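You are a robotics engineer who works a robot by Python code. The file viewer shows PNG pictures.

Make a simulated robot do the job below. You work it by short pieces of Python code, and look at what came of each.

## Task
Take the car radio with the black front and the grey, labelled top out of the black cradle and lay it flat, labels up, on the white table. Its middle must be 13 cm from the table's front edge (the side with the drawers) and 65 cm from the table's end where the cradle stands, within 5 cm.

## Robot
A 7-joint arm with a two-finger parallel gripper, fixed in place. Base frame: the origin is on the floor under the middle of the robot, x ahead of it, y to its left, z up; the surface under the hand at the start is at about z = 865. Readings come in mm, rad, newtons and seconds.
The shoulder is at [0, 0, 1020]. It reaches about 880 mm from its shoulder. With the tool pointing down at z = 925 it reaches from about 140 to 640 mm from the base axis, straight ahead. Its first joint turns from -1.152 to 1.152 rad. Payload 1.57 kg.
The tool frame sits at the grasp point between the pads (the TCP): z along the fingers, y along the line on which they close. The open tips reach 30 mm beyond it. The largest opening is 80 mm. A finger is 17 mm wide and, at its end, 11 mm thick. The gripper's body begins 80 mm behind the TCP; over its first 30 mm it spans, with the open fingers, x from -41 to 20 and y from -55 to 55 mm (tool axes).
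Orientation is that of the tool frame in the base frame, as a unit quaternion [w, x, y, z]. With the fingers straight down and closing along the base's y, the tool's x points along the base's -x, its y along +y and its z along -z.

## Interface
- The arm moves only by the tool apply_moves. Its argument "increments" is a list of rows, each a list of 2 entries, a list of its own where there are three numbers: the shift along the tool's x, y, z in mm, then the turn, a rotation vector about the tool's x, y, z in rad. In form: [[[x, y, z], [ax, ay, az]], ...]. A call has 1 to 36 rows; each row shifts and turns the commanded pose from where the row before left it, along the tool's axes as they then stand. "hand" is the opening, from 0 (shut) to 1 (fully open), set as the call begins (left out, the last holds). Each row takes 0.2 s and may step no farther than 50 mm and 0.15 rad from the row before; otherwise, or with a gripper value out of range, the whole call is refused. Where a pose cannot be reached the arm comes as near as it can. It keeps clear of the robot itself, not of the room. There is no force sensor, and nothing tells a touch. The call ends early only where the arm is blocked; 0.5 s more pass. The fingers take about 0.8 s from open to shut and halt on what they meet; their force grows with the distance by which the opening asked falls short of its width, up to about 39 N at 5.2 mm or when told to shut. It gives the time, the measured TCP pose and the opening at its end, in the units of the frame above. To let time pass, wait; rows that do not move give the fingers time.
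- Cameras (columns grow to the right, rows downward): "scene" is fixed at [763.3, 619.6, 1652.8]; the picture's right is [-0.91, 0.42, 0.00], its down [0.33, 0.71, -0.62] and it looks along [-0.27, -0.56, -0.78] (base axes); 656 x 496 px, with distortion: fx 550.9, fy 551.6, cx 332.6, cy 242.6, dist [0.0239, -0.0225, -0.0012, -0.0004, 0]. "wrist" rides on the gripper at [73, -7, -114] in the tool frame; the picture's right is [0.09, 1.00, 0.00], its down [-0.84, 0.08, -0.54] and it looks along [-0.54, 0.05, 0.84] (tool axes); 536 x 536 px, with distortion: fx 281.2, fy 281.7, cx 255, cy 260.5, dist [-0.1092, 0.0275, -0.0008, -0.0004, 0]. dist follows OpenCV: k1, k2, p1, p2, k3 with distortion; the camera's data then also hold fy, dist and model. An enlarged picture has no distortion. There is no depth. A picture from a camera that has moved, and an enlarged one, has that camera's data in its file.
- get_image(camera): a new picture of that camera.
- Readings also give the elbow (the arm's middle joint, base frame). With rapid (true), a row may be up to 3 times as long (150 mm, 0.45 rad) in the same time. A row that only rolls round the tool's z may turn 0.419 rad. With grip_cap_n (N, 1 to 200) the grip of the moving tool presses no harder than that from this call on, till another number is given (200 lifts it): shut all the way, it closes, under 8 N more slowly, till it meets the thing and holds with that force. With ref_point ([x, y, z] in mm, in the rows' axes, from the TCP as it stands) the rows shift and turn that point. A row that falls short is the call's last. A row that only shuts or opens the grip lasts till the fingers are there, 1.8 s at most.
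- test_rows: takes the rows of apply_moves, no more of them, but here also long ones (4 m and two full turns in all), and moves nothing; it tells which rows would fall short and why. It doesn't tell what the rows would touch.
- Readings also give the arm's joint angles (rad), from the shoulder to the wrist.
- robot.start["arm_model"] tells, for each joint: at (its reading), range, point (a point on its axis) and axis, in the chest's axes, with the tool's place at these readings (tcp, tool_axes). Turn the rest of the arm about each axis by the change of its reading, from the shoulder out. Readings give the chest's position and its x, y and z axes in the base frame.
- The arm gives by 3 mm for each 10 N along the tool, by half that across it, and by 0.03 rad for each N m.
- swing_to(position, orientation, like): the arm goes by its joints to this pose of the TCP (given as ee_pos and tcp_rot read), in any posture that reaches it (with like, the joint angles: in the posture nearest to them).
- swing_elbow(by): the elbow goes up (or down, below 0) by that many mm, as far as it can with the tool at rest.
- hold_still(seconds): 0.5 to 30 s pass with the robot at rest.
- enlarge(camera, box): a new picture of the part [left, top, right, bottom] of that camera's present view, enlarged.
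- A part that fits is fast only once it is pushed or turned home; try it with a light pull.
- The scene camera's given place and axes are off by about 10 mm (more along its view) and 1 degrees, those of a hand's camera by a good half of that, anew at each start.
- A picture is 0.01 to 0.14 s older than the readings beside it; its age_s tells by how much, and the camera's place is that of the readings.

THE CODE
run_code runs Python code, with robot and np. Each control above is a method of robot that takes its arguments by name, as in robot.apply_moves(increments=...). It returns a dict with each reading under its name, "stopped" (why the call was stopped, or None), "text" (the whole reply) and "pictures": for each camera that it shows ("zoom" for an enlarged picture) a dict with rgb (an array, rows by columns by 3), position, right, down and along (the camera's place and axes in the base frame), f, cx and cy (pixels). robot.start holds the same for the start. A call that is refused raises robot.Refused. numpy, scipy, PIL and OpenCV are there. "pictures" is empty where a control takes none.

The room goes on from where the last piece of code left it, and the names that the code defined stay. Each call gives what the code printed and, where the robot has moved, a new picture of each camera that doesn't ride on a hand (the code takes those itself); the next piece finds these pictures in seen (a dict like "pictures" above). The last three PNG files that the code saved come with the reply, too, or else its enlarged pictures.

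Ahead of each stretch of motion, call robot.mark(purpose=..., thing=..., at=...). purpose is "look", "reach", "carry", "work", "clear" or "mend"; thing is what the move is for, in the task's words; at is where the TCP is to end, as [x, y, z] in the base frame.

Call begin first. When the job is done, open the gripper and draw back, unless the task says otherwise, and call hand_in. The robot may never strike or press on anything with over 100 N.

Request:
begin()

```text
The code runs in /workdir/runs/start0.
time_s: 0.0
ee_pos: [407.6, 208.8, 1139.3]
tcp_rot: [0.0, 0.0, 1.0, 0.0]
width: 79.7
joint angles: [-0.475, 0.36, 0.065, 1.208, 0.0, 1.51, 0.475]
elbow: [149.2, 78.8, 1349.4]
chest position: [0.6, -0.5, 1019.8]
chest axes: [[1.0, 0.0004, 0.0], [-0.0004, 1.0, 0.0], [0.0, 0.0, 1.0]]
at 0 s; pictures: scene
```

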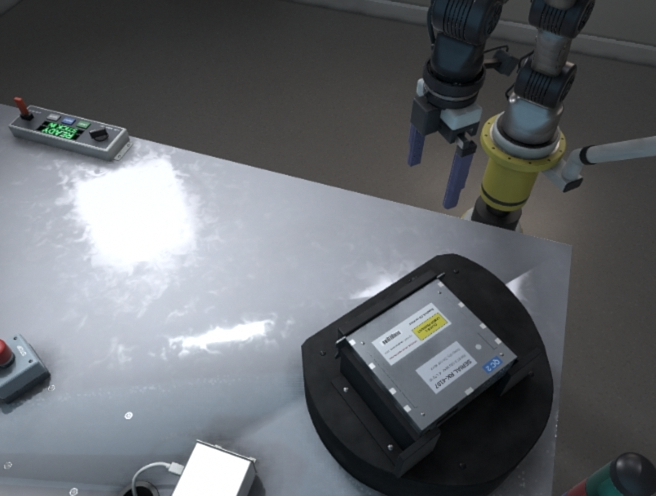

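```python
import json
s=robot.start
for k,v in s.items():
    if k!='pictures': print(k, v)
for k,v in s['pictures'].items():
    print(k,{a:b for a,b in v.items() if a!='rgb'})
r=robot.get_image(camera='wrist')
print(r['text'])
from PIL import Image
w0=r['pictures']['wrist']
print({a:b for a,b in w0.items() if a!='rgb'})
Image.fromarray(w0['rgb']).resize((1072,1072),Image.LANCZOS).save('w0.png')
sc0=s['pictures']['scene']
Image.fromarray(sc0['rgb']).resize((1312,992),Image.LANCZOS).save('s0.png')
```

```text
stopped None
text time_s: 0.0
ee_pos: [407.6, 208.8, 1139.3]
tcp_rot: [0.0, 0.0, 1.0, 0.0]
width: 79.7
joint angles: [-0.475, 0.36, 0.065, 1.208, 0.0, 1.51, 0.475]
elbow: [149.2, 78.8, 1349.4]
chest position: [0.6, -0.5, 1019.8]
chest axes: [[1.0, 0.0004, 0.0], [-0.0004, 1.0, 0.0], [0.0, 0.0, 1.0]]
time_s 0.0
ee_pos [407.6, 208.8, 1139.3]
tcp_rot [0.0, 0.0, 1.0, 0.0]
width 79.7
joint angles [-0.475, 0.36, 0.065, 1.208, 0.0, 1.51, 0.475]
elbow [149.2, 78.8, 1349.4]
chest position [0.6, -0.5, 1019.8]
chest axes [[1.0, 0.0004, 0.0], [-0.0004, 1.0, 0.0], [0.0, 0.0, 1.0]]
arm_model {'at': [-0.47403, 0.35884, 0.06405, 1.20812, -0.00017, 1.51023, 0.47386], 'range': [[-1.11701, 1.11701], [-1.46608, 2.05949], [-0.45379, 1.65806], [0.03491, 2.56563], [-2.86234, 2.86234], [-2.00713, 2.00713], [-3.00197, 3.00197]], 'point': [[0.0, 0.0, -118.0], [0.0, 0.0, 0.0], [57.8, 29.6, 173.0], [148.5, 76.2, 329.8], [232.6, 119.3, 352.8], [408.0, 209.3, 340.8], [408.0, 209.3, 274.8]], 'axis': [[0.0, 0.0, -1.0], [-0.4564, 0.8897, 0.0], [-0.4564, 0.8897, 0.0], [-0.4564, 0.8897, 0.0], [0.8881, 0.4556, -0.0604], [-0.4565, 0.8897, -0.0002], [0.0002, -0.0001, -1.0]], 'slides': [False, False, False, False, False, False, False], 'tcp': [408.0, 209.3, 119.8], 'tool_axes': [[-1.0, -0.0001, -0.0002],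 [-0.0001, 1.0, -0.0001], [0.0002, -0.0001, -1.0]]}
scene {'position': array([ 763.3,  619.6, 1652.8]), 'right': array([-0.9053,  0.4247,  0.    ]), 'down': array([ 0.3319,  0.7076, -0.6238]), 'along': array([-0.265 , -0.5648, -0.7815]), 'f': 550.9, 'cx': 332.6, 'cy': 242.6, 'fy': 551.6, 'dist': array([ 0.0239, -0.0225, -0.0012, -0.0004,  0.    ]), 'model': 'radial', 'age_s': 0.09}
wrist {'position': array([ 333.5,  202.4, 1253.8]), 'right': array([-0.0925,  0.9957,  0.0016]), 'down': array([0.8356, 0.0768, 0.5441]), 'along': array([ 0.5416,  0.0517, -0.8391]), 'f': 281.2, 'cx': 255.0, 'cy': 260.5, 'fy': 281.7, 'dist': array([-0.1092,  0.0275, -0.0008, -0.0004,  0.    ]), 'model': 'radial', 'age_s': 0.036}
taken
{'position': array([ 333.5,  202.4, 1253.8]), 'right': array([-0.0925,  0.9957,  0.0016]), 'down': array([0.8356, 0.0768, 0.5441]), 'along': array([ 0.5416,  0.0517, -0.8391]), 'f': 281.2, 'cx': 255.0, 'cy': 260.5, 'fy': 281.7, 'dist': array([-0.1092,  0.0275, -0.0008, -0.0004,  0.    ]), 'model': 'radial', 'age_s': 0.036}
at 0 s; pictures: w0.png, s0.png
```

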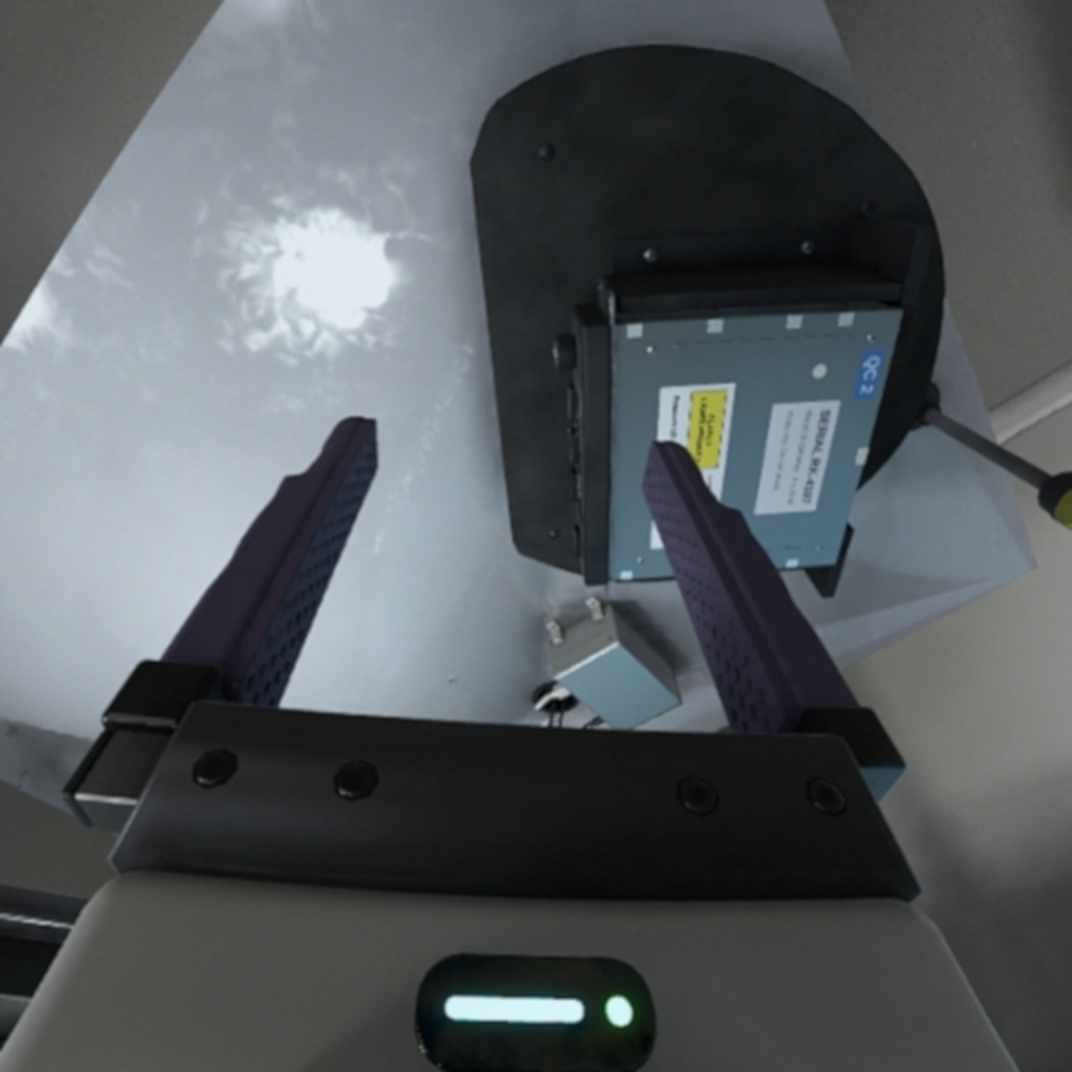

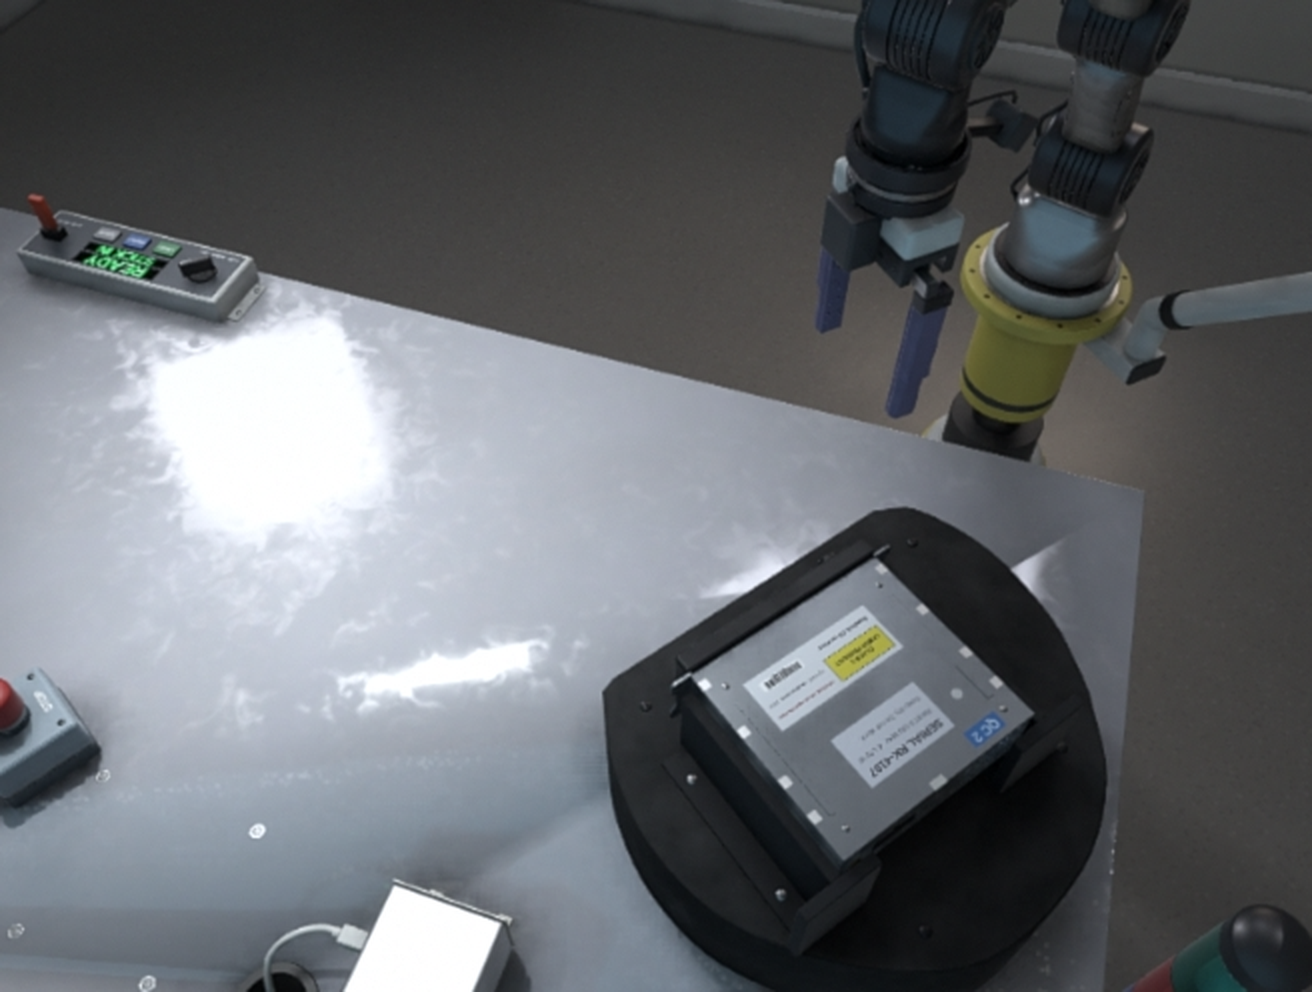

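```python
def zoom(cam,box,name):
    r=robot.enlarge(camera=cam,box=box)
    p=r['pictures']['zoom']
    Image.fromarray(p['rgb']).save(name)
    print(name,p['rgb'].shape,{a:b for a,b in p.items() if a!='rgb'})
    return p
z1=zoom('scene',[290,240,570,496],'z1.png')
z2=zoom('wrist',[230,100,490,330],'z2.png')
```

```text
z1.png (502, 656, 3) {'position': array([ 763.3,  619.6, 1652.8]), 'right': array([-0.9053,  0.4247,  0.    ]), 'down': array([ 0.3319,  0.7076, -0.6238]), 'along': array([-0.265 , -0.5648, -0.7815]), 'f': 1083.6, 'cx': 137.1, 'cy': 5.0, 'age_s': 0.09}
z2.png (536, 536, 3) {'position': array([ 333.5,  202.4, 1253.8]), 'right': array([-0.0925,  0.9957,  0.0016]), 'down': array([0.8356, 0.0768, 0.5441]), 'along': array([ 0.5416,  0.0517, -0.8391]), 'f': 528.7, 'cx': 48.5, 'cy': 362.9, 'age_s': 0.036}
at 0 s; pictures: z1.png, z2.png
```

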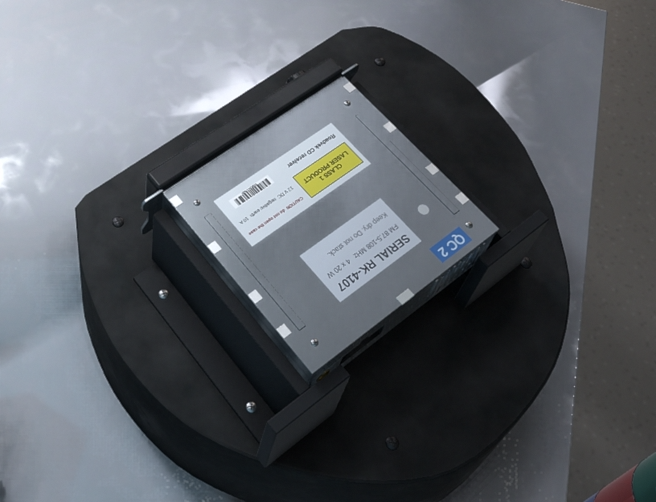

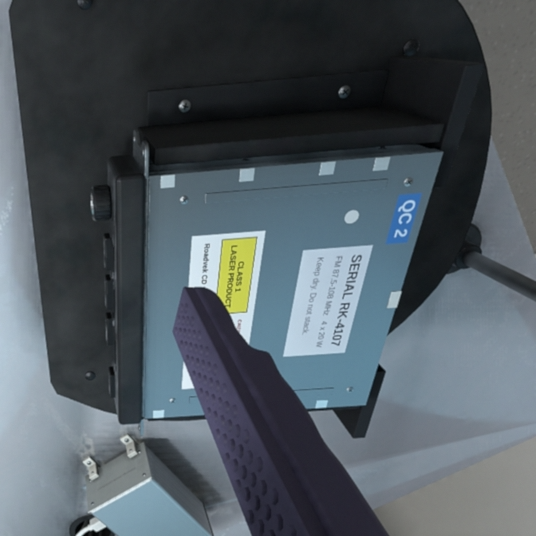

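```python
z3=zoom('scene',[320,300,430,410],'z3.png')
z4=zoom('scene',[370,390,480,496],'z4.png')
z5=zoom('scene',[440,300,560,420],'z5.png')
```

```text
z3.png (502, 656, 3) {'position': array([ 763.3,  619.6, 1652.8]), 'right': array([-0.9053,  0.4247,  0.    ]), 'down': array([ 0.3319,  0.7076, -0.6238]), 'along': array([-0.265 , -0.5648, -0.7815]), 'f': 2518.9, 'cx': 134.2, 'cy': -262.3, 'age_s': 0.09}
z4.png (502, 656, 3) {'position': array([ 763.3,  619.6, 1652.8]), 'right': array([-0.9053,  0.4247,  0.    ]), 'down': array([ 0.3319,  0.7076, -0.6238]), 'along': array([-0.265 , -0.5648, -0.7815]), 'f': 2620.0, 'cx': -110.7, 'cy': -699.3, 'age_s': 0.09}
z5.png (502, 656, 3) {'position': array([ 763.3,  619.6, 1652.8]), 'right': array([-0.9053,  0.4247,  0.    ]), 'down': array([ 0.3319,  0.7076, -0.6238]), 'along': array([-0.265 , -0.5648, -0.7815]), 'f': 2310.1, 'cx': -372.2, 'cy': -240.1, 'age_s': 0.09}
at 0 s; pictures: z3.png, z4.png, z5.png
```

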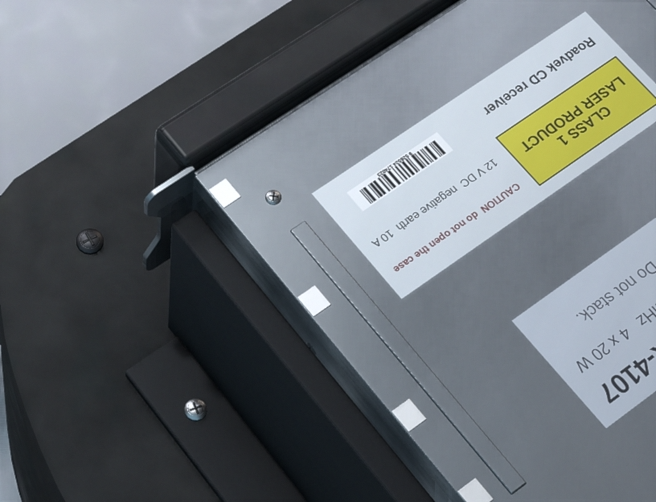

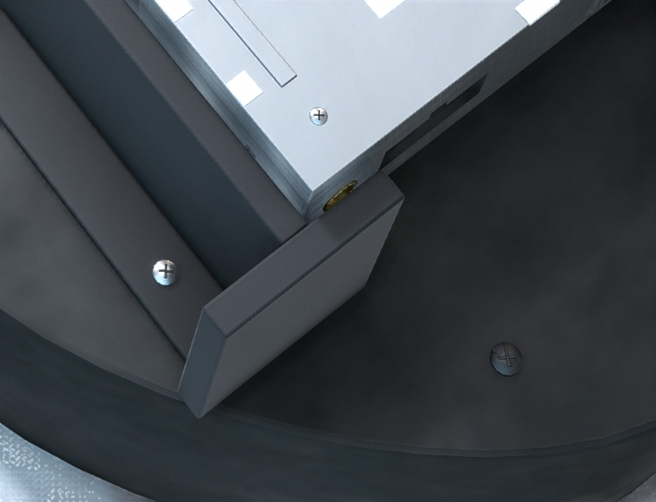

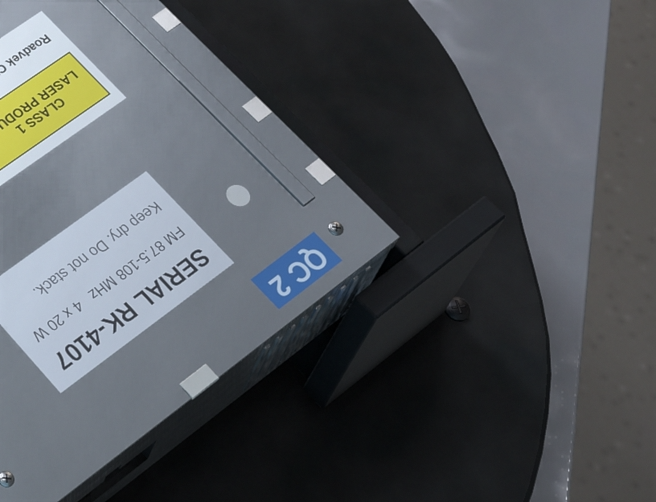

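```python
z6=zoom('wrist',[265,110,365,210],'z6.png')
z7=zoom('wrist',[380,90,480,190],'z7.png')
z8=zoom('wrist',[255,200,355,300],'z8.png')
```

```text
z6.png (536, 536, 3) {'position': array([ 333.5,  202.4, 1253.8]), 'right': array([-0.0925,  0.9957,  0.0016]), 'down': array([0.8356, 0.0768, 0.5441]), 'along': array([ 0.5416,  0.0517, -0.8391]), 'f': 1413.6, 'cx': -47.2, 'cy': 790.3, 'age_s': 0.036}
z7.png (536, 536, 3) {'position': array([ 333.5,  202.4, 1253.8]), 'right': array([-0.0925,  0.9957,  0.0016]), 'down': array([0.8356, 0.0768, 0.5441]), 'along': array([ 0.5416,  0.0517, -0.8391]), 'f': 1263.4, 'cx': -577.7, 'cy': 850.6, 'age_s': 0.036}
z8.png (536, 536, 3) {'position': array([ 333.5,  202.4, 1253.8]), 'right': array([-0.0925,  0.9957,  0.0016]), 'down': array([0.8356, 0.0768, 0.5441]), 'along': array([ 0.5416,  0.0517, -0.8391]), 'f': 1479.3, 'cx': -0.1, 'cy': 324.1, 'age_s': 0.036}
at 0 s; pictures: z6.png, z7.png, z8.png
```

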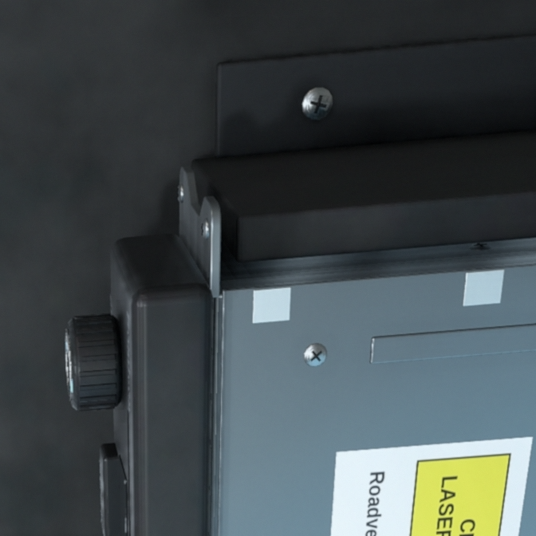

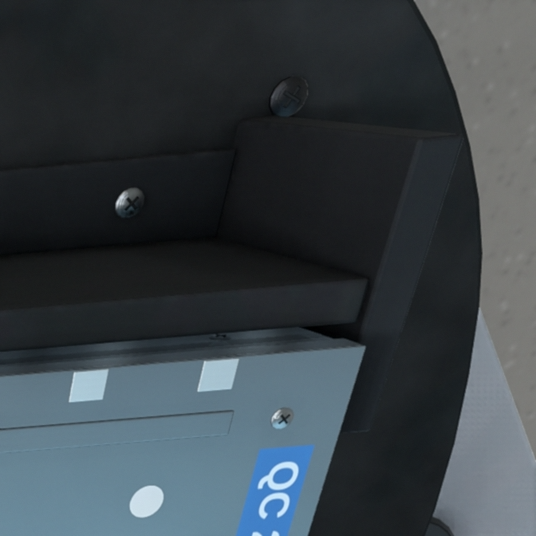

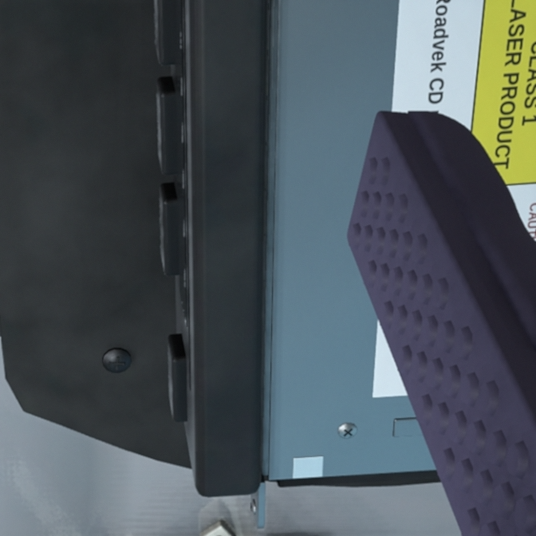

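```python
import cv2
np.set_printoptions(precision=1,suppress=True)
def ray(p,u,v):
    fy=p.get('fy',p['f'])
    if 'dist' in p:
        K=np.array([[p['f'],0,p['cx']],[0,fy,p['cy']],[0,0,1.]])
        x,y=cv2.undistortPointsIter(np.array([[[u,v]]],float),K,np.array(p['dist']),None,None,(3,50,1e-9))[0,0]
    else:
        x,y=(u-p['cx'])/p['f'],(v-p['cy'])/fy
    d=x*np.array(p['right'])+y*np.array(p['down'])+np.array(p['along'])
    return np.array(p['position'],float),d/np.linalg.norm(d)
def onz(p,u,v,z):
    o,d=ray(p,u,v); return o+d*(z-o[2])/d[2]
def tri(*obs):
    A=np.zeros((3,3));b=np.zeros(3);R=[]
    for p,u,v in obs:
        o,d=ray(p,u,v);M=np.eye(3)-np.outer(d,d);A+=M;b+=M@o;R.append((o,M))
    X=np.linalg.solve(A,b)
    return X,[round(float(np.linalg.norm(M@(X-o))),1) for o,M in R]
def proj(p,X):
    X=np.atleast_2d(X)-p['position']
    c=np.stack([X@p['right'],X@p['down'],X@p['along']],1)
    K=np.array([[p['f'],0,p['cx']],[0,p.get('fy',p['f']),p['cy']],[0,0,1.]])
    uv,_=cv2.projectPoints(c,np.zeros(3),np.zeros(3),K,np.array(p.get('dist',np.zeros(5))))
    return uv[:,0]
pairs={
'screw front near':((z1,347,103),(z6,315,355)),
'screw back near':((z5,336,228),(z7,282,418)),
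'screw front far':((z3,273,197),(z8,346,430)),
'screw back far':((z4,318,116),(z2,349,389)),
'circle':((z5,238,195),(z7,146,501)),
'back near corner':((z5,399,237),(z7,365,346)),
'front near corner':((z1,345,76),(z6,222,291)),
'front far corner':((z3,196,173),(z8,268,480)),
'plate screw near front':((z1,379,62),(w0,273,76)),
'plate screw near back':((z5,457,309),(z7,289,97)),
'plate screw far front':((z3,90,241),(z8,117,360)),
'stop near top out':((z5,504,215),(z7,461,136)),
'stop near top out2':((z5,485,196),(z7,417,138)),
'stop far top out':((z4,222,336),(z2,365,437)),
'stop far top out2':((z4,203,308),(z2,353,437)),
}
for k,v in pairs.items():
    print(k,*tri(*v))
for uv in [(572,245),(0,104),(130,136),(460,217),(552,490)]:
    print('table',uv,onz(sc0,*uv,865))
for uv in [(111,0),(0,172),(412,0),(517,284),(420,335),(0,360),(50,369)]:
    print('table w',uv,onz(w0,*uv,865))
```

```text
screw front near [416.6 279.1 958.5] [9.2, 9.2]
screw back near [393.9 400.2 958.7] [6.6, 6.6]
screw front far [558.9 305.1 952.6] [9.5, 9.5]
screw back far [535.4 427.3 953.1] [7.6, 7.6]
circle [415.8 376.9 958.2] [7.3, 7.3]
back near corner [377.1 411.3 958.8] [6.3, 6.3]
front near corner [405.3 257.4 959.1] [8.9, 8.9]
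front far corner [577.1 288.1 952.7] [9.8, 9.8]
plate screw near front [329.6 216.  881.5] [10.0, 10.0]
plate screw near back [332.2 419.4 880.1] [6.5, 6.5]
plate screw far front [599.7 256.3 868.9] [10.5, 10.5]
stop near top out [336.3 416.7 951.2] [5.7, 5.7]
stop near top out2 [337.4 408.1 950.7] [5.6, 5.6]
stop far top out [585.5 465.4 942.8] [8.1, 8.1]
stop far top out2 [586.6 456.8 942.3] [7.9, 7.9]
table (572, 245) [104.8 240.3 865. ]
table (0, 104) [1008.5 -632.8  865. ]
table (130, 136) [ 766.5 -400.1  865. ]
table (460, 217) [250.9  96.8 865. ]
table (552, 490) [409.8 560.2 865. ]
table w (111, 0) [261.2  38.1 865. ]
table w (0, 172) [ 464.9 -161.6  865. ]
table w (412, 0) [229.8 366.9 865. ]
table w (517, 284) [592.4 732.4 865. ]
table w (420, 335) [738.8 589.9 865. ]
table w (0, 360) [ 925.5 -359.   865. ]
table w (50, 369) [ 940.5 -237.4  865. ]
at 0 s; pictures: none, as the robot has not moved
```

```python
z9=zoom('scene',[390,110,500,220],'z9.png')
z10=zoom('scene',[100,400,280,496],'z10.png')
z11=zoom('wrist',[210,280,350,380],'z11.png')
```

```text
z9.png (502, 656, 3) {'position': array([ 763.3,  619.6, 1652.8]), 'right': array([-0.9,  0.4,  0. ]), 'down': array([ 0.3,  0.7, -0.6]), 'along': array([-0.3, -0.6, -0.8]), 'f': 2518.9, 'cx': -185.2, 'cy': 604.2, 'age_s': 0.09}
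z10.png (502, 656, 3) {'position': array([ 763.3,  619.6, 1652.8]), 'right': array([-0.9,  0.4,  0. ]), 'down': array([ 0.3,  0.7, -0.6]), 'along': array([-0.3, -0.6, -0.8]), 'f': 2017.1, 'cx': 847.6, 'cy': -427.5, 'age_s': 0.09}
z11.png (536, 536, 3) {'position': array([ 333.5,  202.4, 1253.8]), 'right': array([-0.1,  1. ,  0. ]), 'down': array([0.8, 0.1, 0.5]), 'along': array([ 0.5,  0.1, -0.8]), 'f': 1045.4, 'cx': 170.8, 'cy': 2.4, 'age_s': 0.036}
at 0 s; pictures: z9.png, z10.png, z11.png
```

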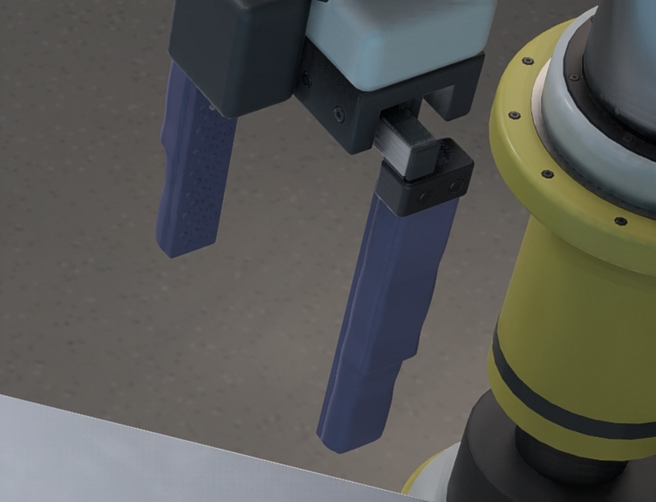

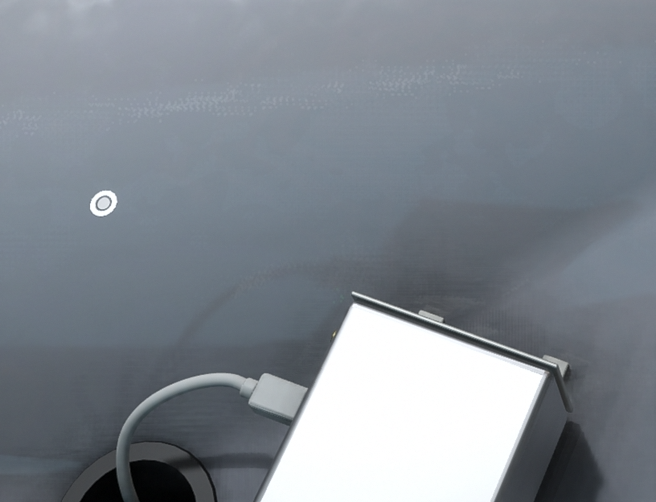

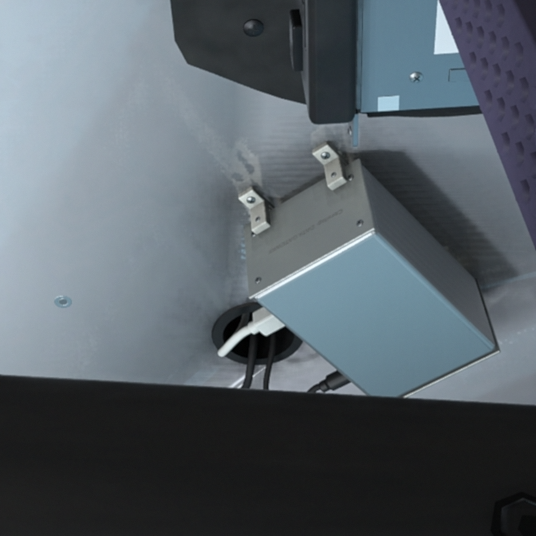

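```python
from PIL import ImageDraw
def tips(ee,R,w):
    P=[]
    for s in (-1,1):
        for x,y in ((-8.5,0),(8.5,0),(8.5,11),(-8.5,11)):
            P.append(np.array(ee)+R@np.array([x,s*(w/2+y),30]))
    return np.array(P)
R0=np.diag([-1.,1,-1]); ee0=np.array([407.6,208.8,1139.3])
T=tips(ee0,R0,79.7)
def bright(p,g=0.6):
    return ((p['rgb']/255.)**g*255).astype(np.uint8)
def overlay(p,pts,name,s=2,g=0.7):
    im=Image.fromarray(bright(p,g)); im=im.resize((im.width*s,im.height*s),Image.LANCZOS); d=ImageDraw.Draw(im)
    if len(pts):
      for i,(u,v) in enumerate(proj(p,np.array(pts))):
        u=(u+.5)*s-.5;v=(v+.5)*s-.5
        d.ellipse([u-2,v-2,u+2,v+2],fill='red'); d.text((u+4,v),str(i),fill='yellow')
    im.save(name)
za=robot.enlarge(camera='wrist',box=[130,180,220,270])['pictures']['zoom']
zb=robot.enlarge(camera='wrist',box=[295,190,385,280])['pictures']['zoom']
overlay(za,T,'a.png');overlay(zb,T,'b.png');overlay(z9,T,'c.png')
print(proj(za,T),proj(zb,T),proj(z9,T))
```

```text
[[ 333.2  357.4]
 [ 325.5  202.8]
 [ 209.8  192.9]
 [ 224.   348.7]
 [1102.3  418.9]
 [1139.3  271.8]
 [1248.3  281.1]
 [1205.5  427.2]] [[-631.8  298.9]
 [-639.4  144.7]
 [-754.8  134.9]
 [-740.7  290.2]
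 [ 135.   360.2]
 [ 171.9  213.5]
 [ 280.6  222.8]
 [ 237.8  368.4]] [[216.3 293.7]
 [263.9 277.2]
 [245.3 254.7]
 [197.9 270.9]
 [358.6 470. ]
 [408.2 451.4]
 [429.6 477.2]
 [379.6 496.1]]
at 0 s; pictures: a.png, b.png, c.png
```

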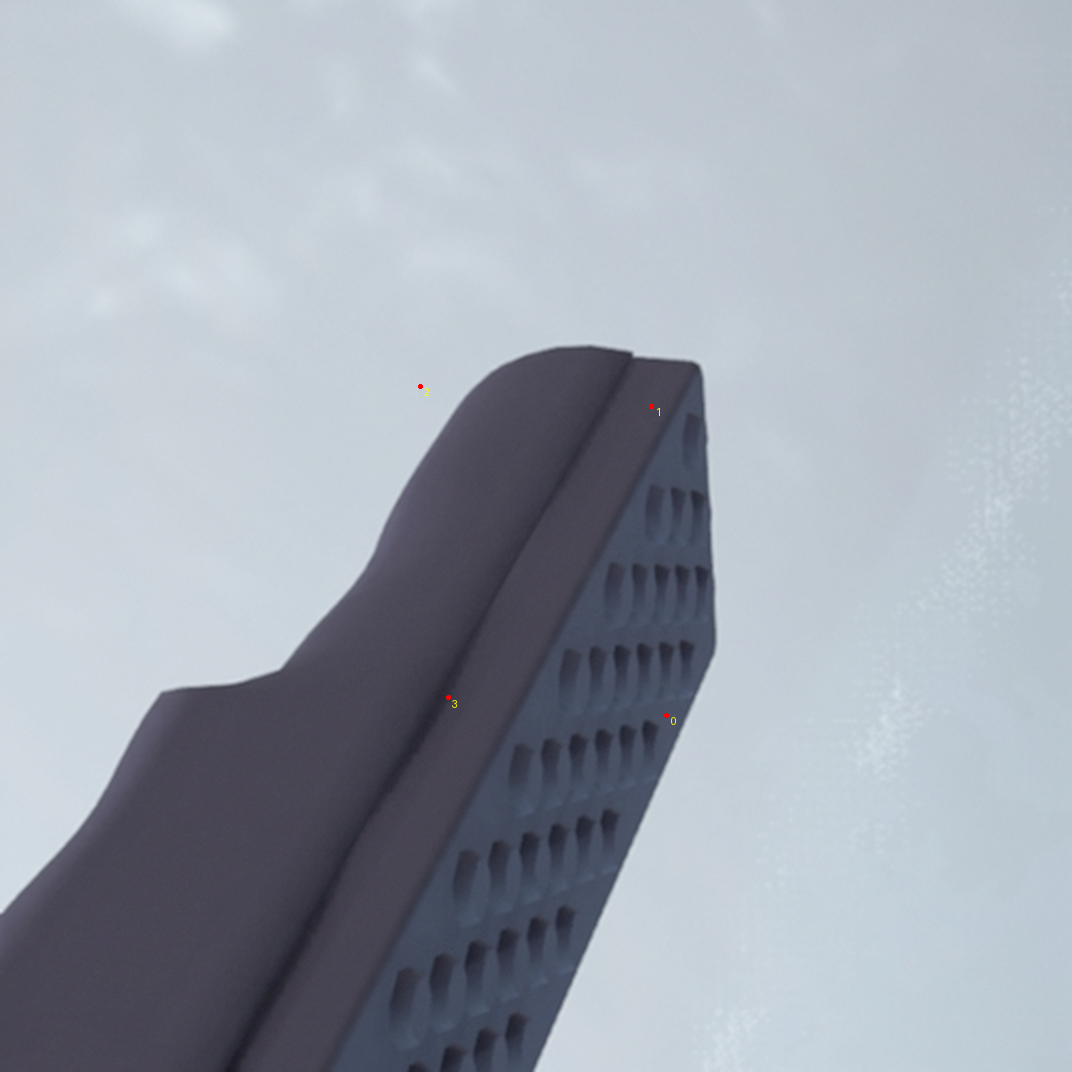

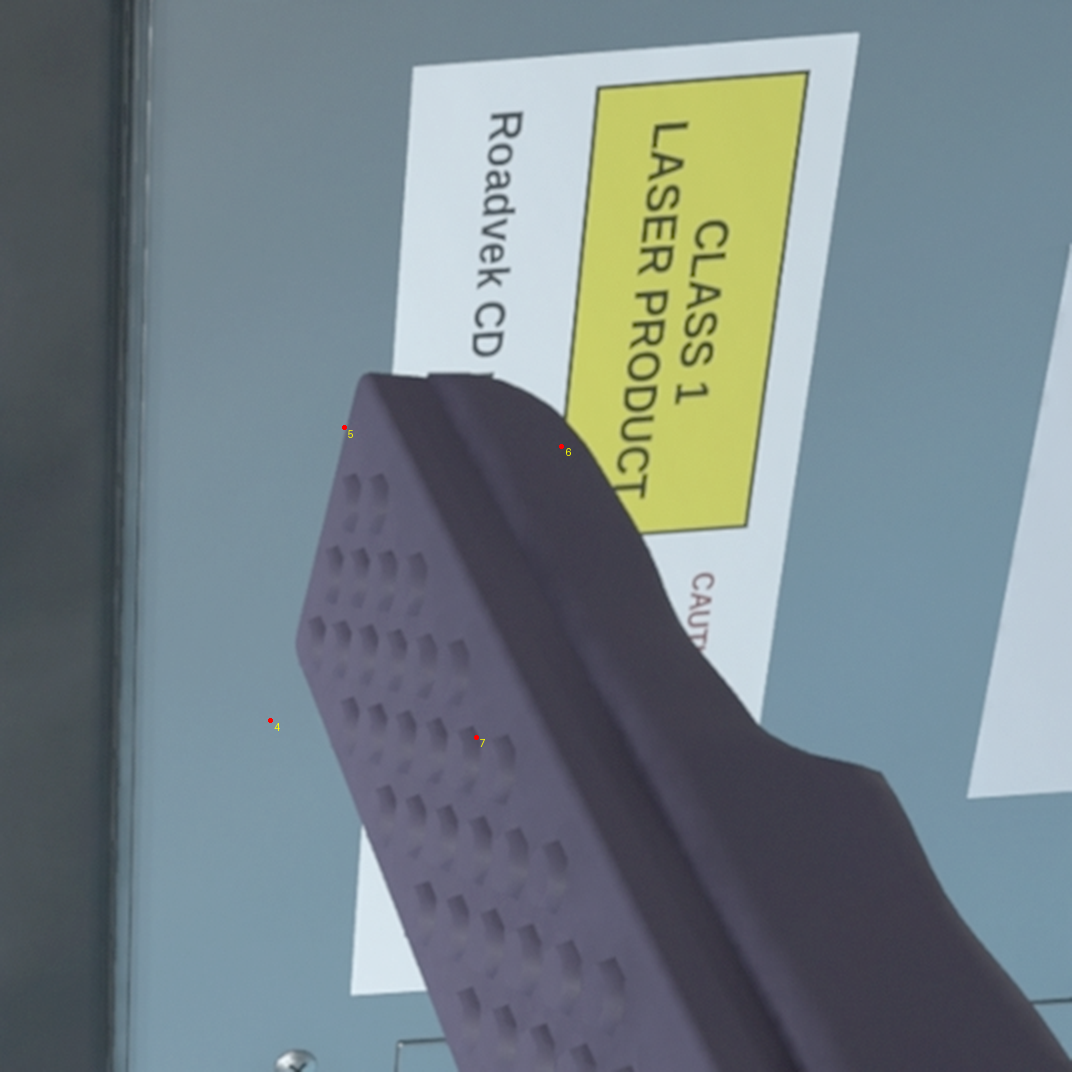

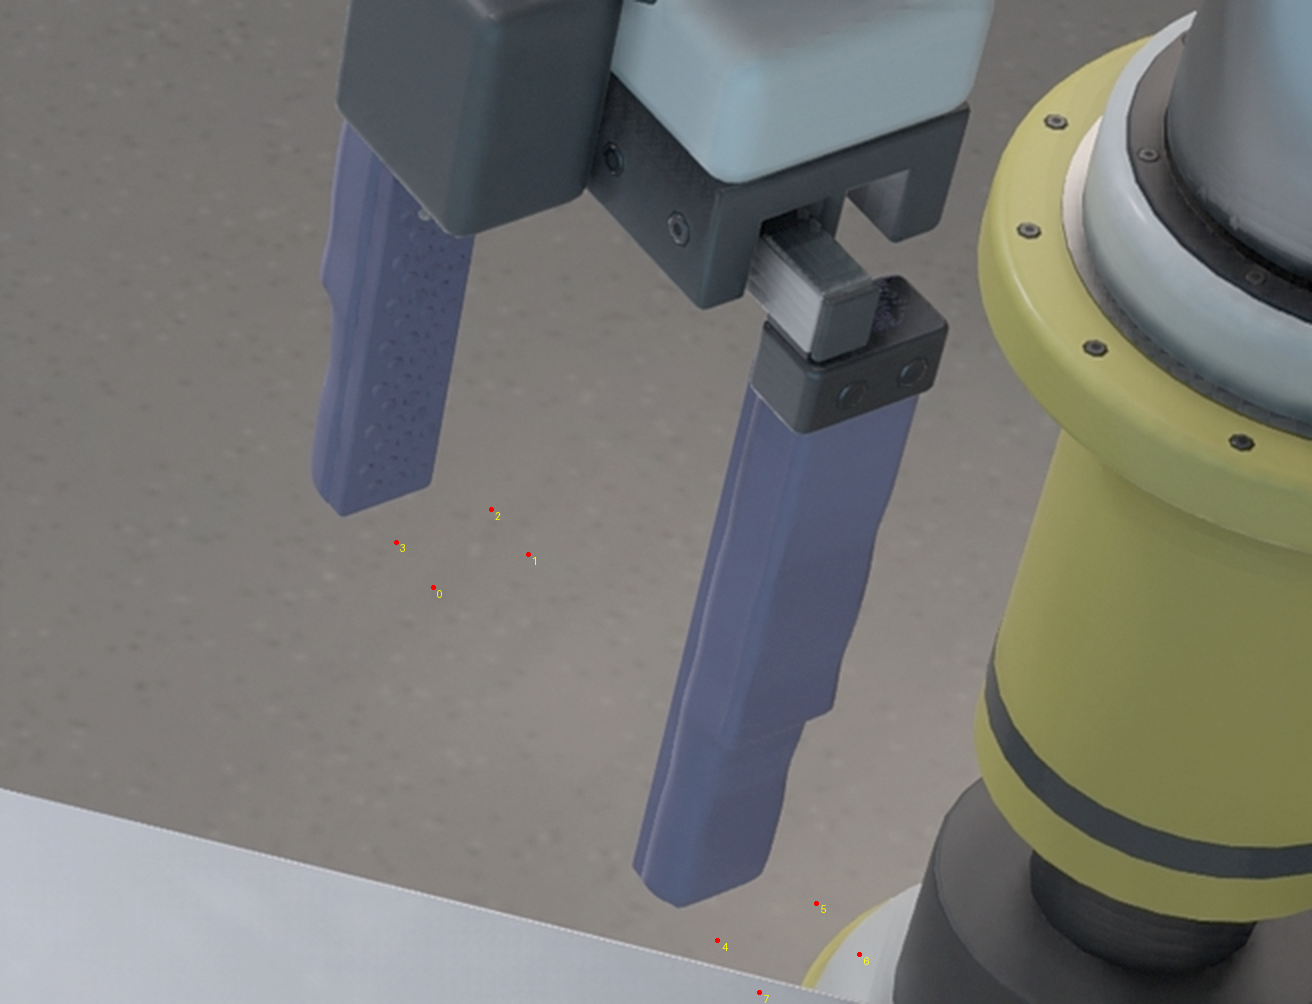

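```python
from scipy.optimize import least_squares
from scipy.spatial.transform import Rotation as Ro
def h(u,v): return ((u+.5)/2-.5,(v+.5)/2-.5)
def isw(p): return abs(p['position'][2]-1652.8)>0.2
def corr(p,c):
    q=dict(p); A=np.stack([p['right'],p['down'],p['along']],1)
    U,_,Vt=np.linalg.svd(A);A=U@Vt
    k=c[6:12] if isw(p) else c[:6]
    q['position']=np.array(p['position'])+A@k[:3]
    B=A@Ro.from_rotvec(k[3:]).as_matrix()
    q['right'],q['down'],q['along']=B.T
    return q
obs={k:list(v) for k,v in pairs.items()}
obs['grommet']=[(z10,104,203),(z11,63,301)]
obs['box1']=[(z10,353,294),(z11,250,298)]
obs['lab a']=[(z3,586,12),(zb,*h(413,66))]
obs['lab b']=[(z5,126,98),(zb,*h(859,33))]
obs['lab c']=[(z3,313,193),(zb,*h(351,995))]
obs['lab d']=[(z3,617,57),(zb,*h(598,87))]
obs['lab e']=[(z5,148,171),(z2,304,250)]
obs['lab f']=[(z5,233,262),(z2,373,245)]
obs['lab g']=[(z5,61,392),(z2,344,353)]
obs['lab h']=[(z3,513,320),(zb,*h(968,798))]
obs['wall screw nb']=[(z7,129,203),]
del obs['wall screw nb']
known=[(za,*h(716,655),T[0]),(za,*h(701,362),T[1]),(zb,*h(295,645),T[4]),(zb,*h(364,372),T[5]),
       (z9,*h(342,517),T[0]),(z9,*h(431,486),T[1]),(z9,*h(632,868),T[4])]
flange=[(z9,*h(1055,121)),(z9,*h(1029,230)),(z9,*h(1095,348)),(z9,*h(1241,442))]
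top=['lab a','lab b','lab c','lab d','lab e','lab f','lab g','lab h','circle','back near corner','front near corner','front far corner']
levels=[top,['screw front near','screw back near','screw front far','screw back far'],['plate screw near front','plate screw near back','plate screw far front'],['stop near top out','stop near top out2','stop far top out','stop far top out2']]
def solve(obs,known,levels,extra=None,show=True):
    names=list(obs)
    X0=np.array([tri(*obs[n])[0] for n in names])
    def res(x):
        c=x[:12];X=dict(zip(names,x[12:].reshape(-1,3)));r=[]
        r+=list(c[:3]/[8,8,14])+list(c[3:6]/0.014)+list(c[6:9]/4)+list(c[9:]/0.008)
        cache={}
        def C(p):
            if id(p) not in cache: cache[id(p)]=corr(p,c)
            return cache[id(p)]
        for n in names:
            for p,u,v in obs[n]:
                sg=max(1.0,p['f']/1200)
                r+=list((proj(C(p),X[n])[0]-[u,v])/sg)
        for p,u,v,P in known:
            sg=p['f']*0.6/np.linalg.norm(P-p['position'])
            r+=list((proj(C(p),P)[0]-[u,v])/sg)
        for L in levels:
            z=np.array([X[n][2] for n in L]); r+=list((z-z.mean())/0.4)
        if extra: r+=list(extra(X,C))
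        return np.array(r)
    s=least_squares(res,np.r_[np.zeros(12),X0.ravel()],loss='soft_l1',x_scale='jac')
    c=s.x[:12];X=dict(zip(names,s.x[12:].reshape(-1,3)))
    cov=np.linalg.inv(s.jac.T@s.jac);sd=np.sqrt(np.diag(cov))
    if show:
        print('cost',s.cost,'scene',c[:3],np.degrees(c[3:6]),'wrist',c[6:9],np.degrees(c[9:]))
        for i,n in enumerate(names): print(n,X[n],sd[12+3*i:15+3*i],tri(*[(corr(p,c),u,v) for p,u,v in obs[n]])[1])
        for p,u,v,P in known: print(proj(corr(p,c),P)[0]-[u,v])
    return c,X
cal,X=solve(obs,known,levels)
```

```text
cost 8.248646671003215 scene [2.1 7.4 6.7] [-0.1  0.9  0.5] wrist [-0.8  2.8 -2.9] [-0.1 -0.3  0.2]
screw front near [414.8 286.1 952.4] [0.8 0.8 1.7] [0.2, 0.2]
screw back near [393.7 409.5 952.5] [1.3 1.5 1.7] [0.1, 0.1]
screw front far [557.4 310.3 952.4] [1.4 1.3 1.7] [0.0, 0.0]
screw back far [536.2 433.7 952.3] [1.7 1.8 1.8] [0.1, 0.1]
circle [415.6 385.3 952.8] [1.2 1.4 1.7] [0.0, 0.0]
back near corner [376.6 420.9 952.7] [1.3 1.6 1.7] [0.1, 0.1]
front near corner [403.2 263.7 952.8] [0.7 0.8 1.7] [0.3, 0.3]
front far corner [575.1 293.1 952.9] [1.4 1.3 1.7] [0.1, 0.1]
plate screw near front [324.4 221.6 870.3] [1.4 1.3 2.7] [0.4, 0.4]
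plate screw near back [330.  429.5 870.4] [1.6 1.9 2.7] [0.0, 0.0]
plate screw far front [596.5 261.1 870.3] [1.7 1.6 2.6] [0.2, 0.2]
stop near top out [334.6 427.4 942.8] [1.4 1.7 1.9] [0.0, 0.0]
stop near top out2 [335.8 418.3 942.7] [1.4 1.6 1.9] [0.2, 0.2]
stop far top out [586.5 470.6 942.8] [2.1 2.1 2. ] [0.6, 0.6]
stop far top out2 [587.4 462.  942.7] [2.1 2.  2. ] [0.3, 0.3]
grommet [904.8 175.8 766.8] [4.2 3.5 4.2] [0.1, 0.1]
box1 [813.7 290.  834.1] [3.3 2.7 3.4] [0.3, 0.3]
lab a [435.3 295.6 952.7] [0.8 0.9 1.7] [0.1, 0.1]
lab b [428.2 338.  952.8] [1.  1.1 1.7] [0.1, 0.1]
lab c [546.1 314.6 952.8] [1.3 1.3 1.7] [0.1, 0.1]
lab d [435.7 314.2 952.8] [0.9 1.  1.7] [0.2, 0.2]
lab e [437.7 364.9 952.9] [1.2 1.3 1.7] [0.1, 0.1]
lab f [431.2 404.9 952.9] [1.3 1.5 1.7] [0.2, 0.2]
lab g [506.4 417.7 952.9] [1.6 1.7 1.7] [0.3, 0.3]
lab h [513.1 377.5 952.9] [1.4 1.4 1.7] [0.1, 0.1]
[-0.5  2.3]
[-0.2 -4.3]
[-1.2  7.3]
[ 0.5 -2.1]
[-0.3  0.8]
[ 2.9 -0.5]
[-1.   0.1]
at 0 s; pictures: none, as the robot has not moved
```

```python
C=lambda p:corr(p,cal)
for zt in (767,):
  for uv in [(572,245),(0,104),(130,136),(460,217),(552,490)]:
    print('table',uv,onz(C(sc0),*uv,zt))
  for uv in [(111,0),(0,172),(412,0),(517,284),(420,335),(0,360),(50,369)]:
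    print('table w',uv,onz(C(w0),*uv,zt))
O=X['front near corner'].copy()
u=X['front far corner']-O;u[2]=0;W=np.linalg.norm(u);u/=W
v=np.array([-u[1],u[0],0]);ez=np.array([0,0,1.])
RR=np.stack([u,v,ez],1)
toR=lambda P:(np.array(P)-O)@RR
frR=lambda P:O+np.array(P)@RR.T
print(W,np.degrees(np.arctan2(u[1],u[0])))
for n in X: print(n,toR(X[n]))
def onR(p,uu,vv,ax,val):
    o,d=ray(C(p),uu,vv);o=toR(o);d=d@RR
    return o+d*(val-o[ax])/d[ax]
zc=robot.enlarge(camera='wrist',box=[270,125,330,185])['pictures']['zoom']
zd=robot.enlarge(camera='scene',box=[325,315,385,375])['pictures']['zoom']
ze=robot.enlarge(camera='scene',box=[400,385,490,455])['pictures']['zoom']
overlay(zc,[],'a.png',g=0.5);overlay(zd,[],'b.png',g=0.5);overlay(ze,[],'c.png',g=0.5)
```

```text
table (572, 245) [ 17.5 215.7 767. ]
table (0, 104) [1005.1 -760.   767. ]
table (130, 136) [ 742.6 -501.8  767. ]
table (460, 217) [178.5  54.  767. ]
table (552, 490) [363.3 566.2 767. ]
table w (111, 0) [243.3  -7.  767. ]
table w (0, 172) [ 499.6 -262.1  767. ]
table w (412, 0) [206.3 408.  767. ]
table w (517, 284) [665.5 865.5 767. ]
table w (420, 335) [850.  686.1 767. ]
table w (0, 360) [1085.8 -519.3  767. ]
table w (50, 369) [1105.1 -364.   767. ]
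174.39300971003914 9.716983026202223
screw front near [15.2 20.1 -0.4]
screw back near [ 15.2 145.3  -0.3]
screw front far [159.9  19.9  -0.4]
screw back far [159.8 145.1  -0.5]
circle [ 32.7 117.8   0. ]
back near corner [  0.2 159.5  -0.1]
front near corner [0. 0. 0.]
front far corner [174.4  -0.    0.1]
plate screw near front [-84.8 -28.2 -82.6]
plate screw near back [-44.2 175.8 -82.4]
plate screw far front [190.  -35.2 -82.5]
stop near top out [-40. 173. -10.]
stop near top out2 [-40.4 163.8 -10.2]
stop far top out [215.5 173.  -10. ]
stop far top out2 [215.  164.4 -10.1]
grommet [ 479.5 -171.3 -186.1]
box1 [ 409.   -43.3 -118.7]
lab a [36.9 26.  -0.1]
lab b [37.1 69.  -0. ]
lab c [149.4  26.1   0. ]
lab d [40.5 44.3 -0. ]
lab e [51.  93.9  0.1]
lab f [ 51.4 134.4   0.1]
lab g [127.6 134.3   0.1]
lab h [127.5  93.6   0.1]
at 0 s; pictures: a.png, b.png, c.png
```

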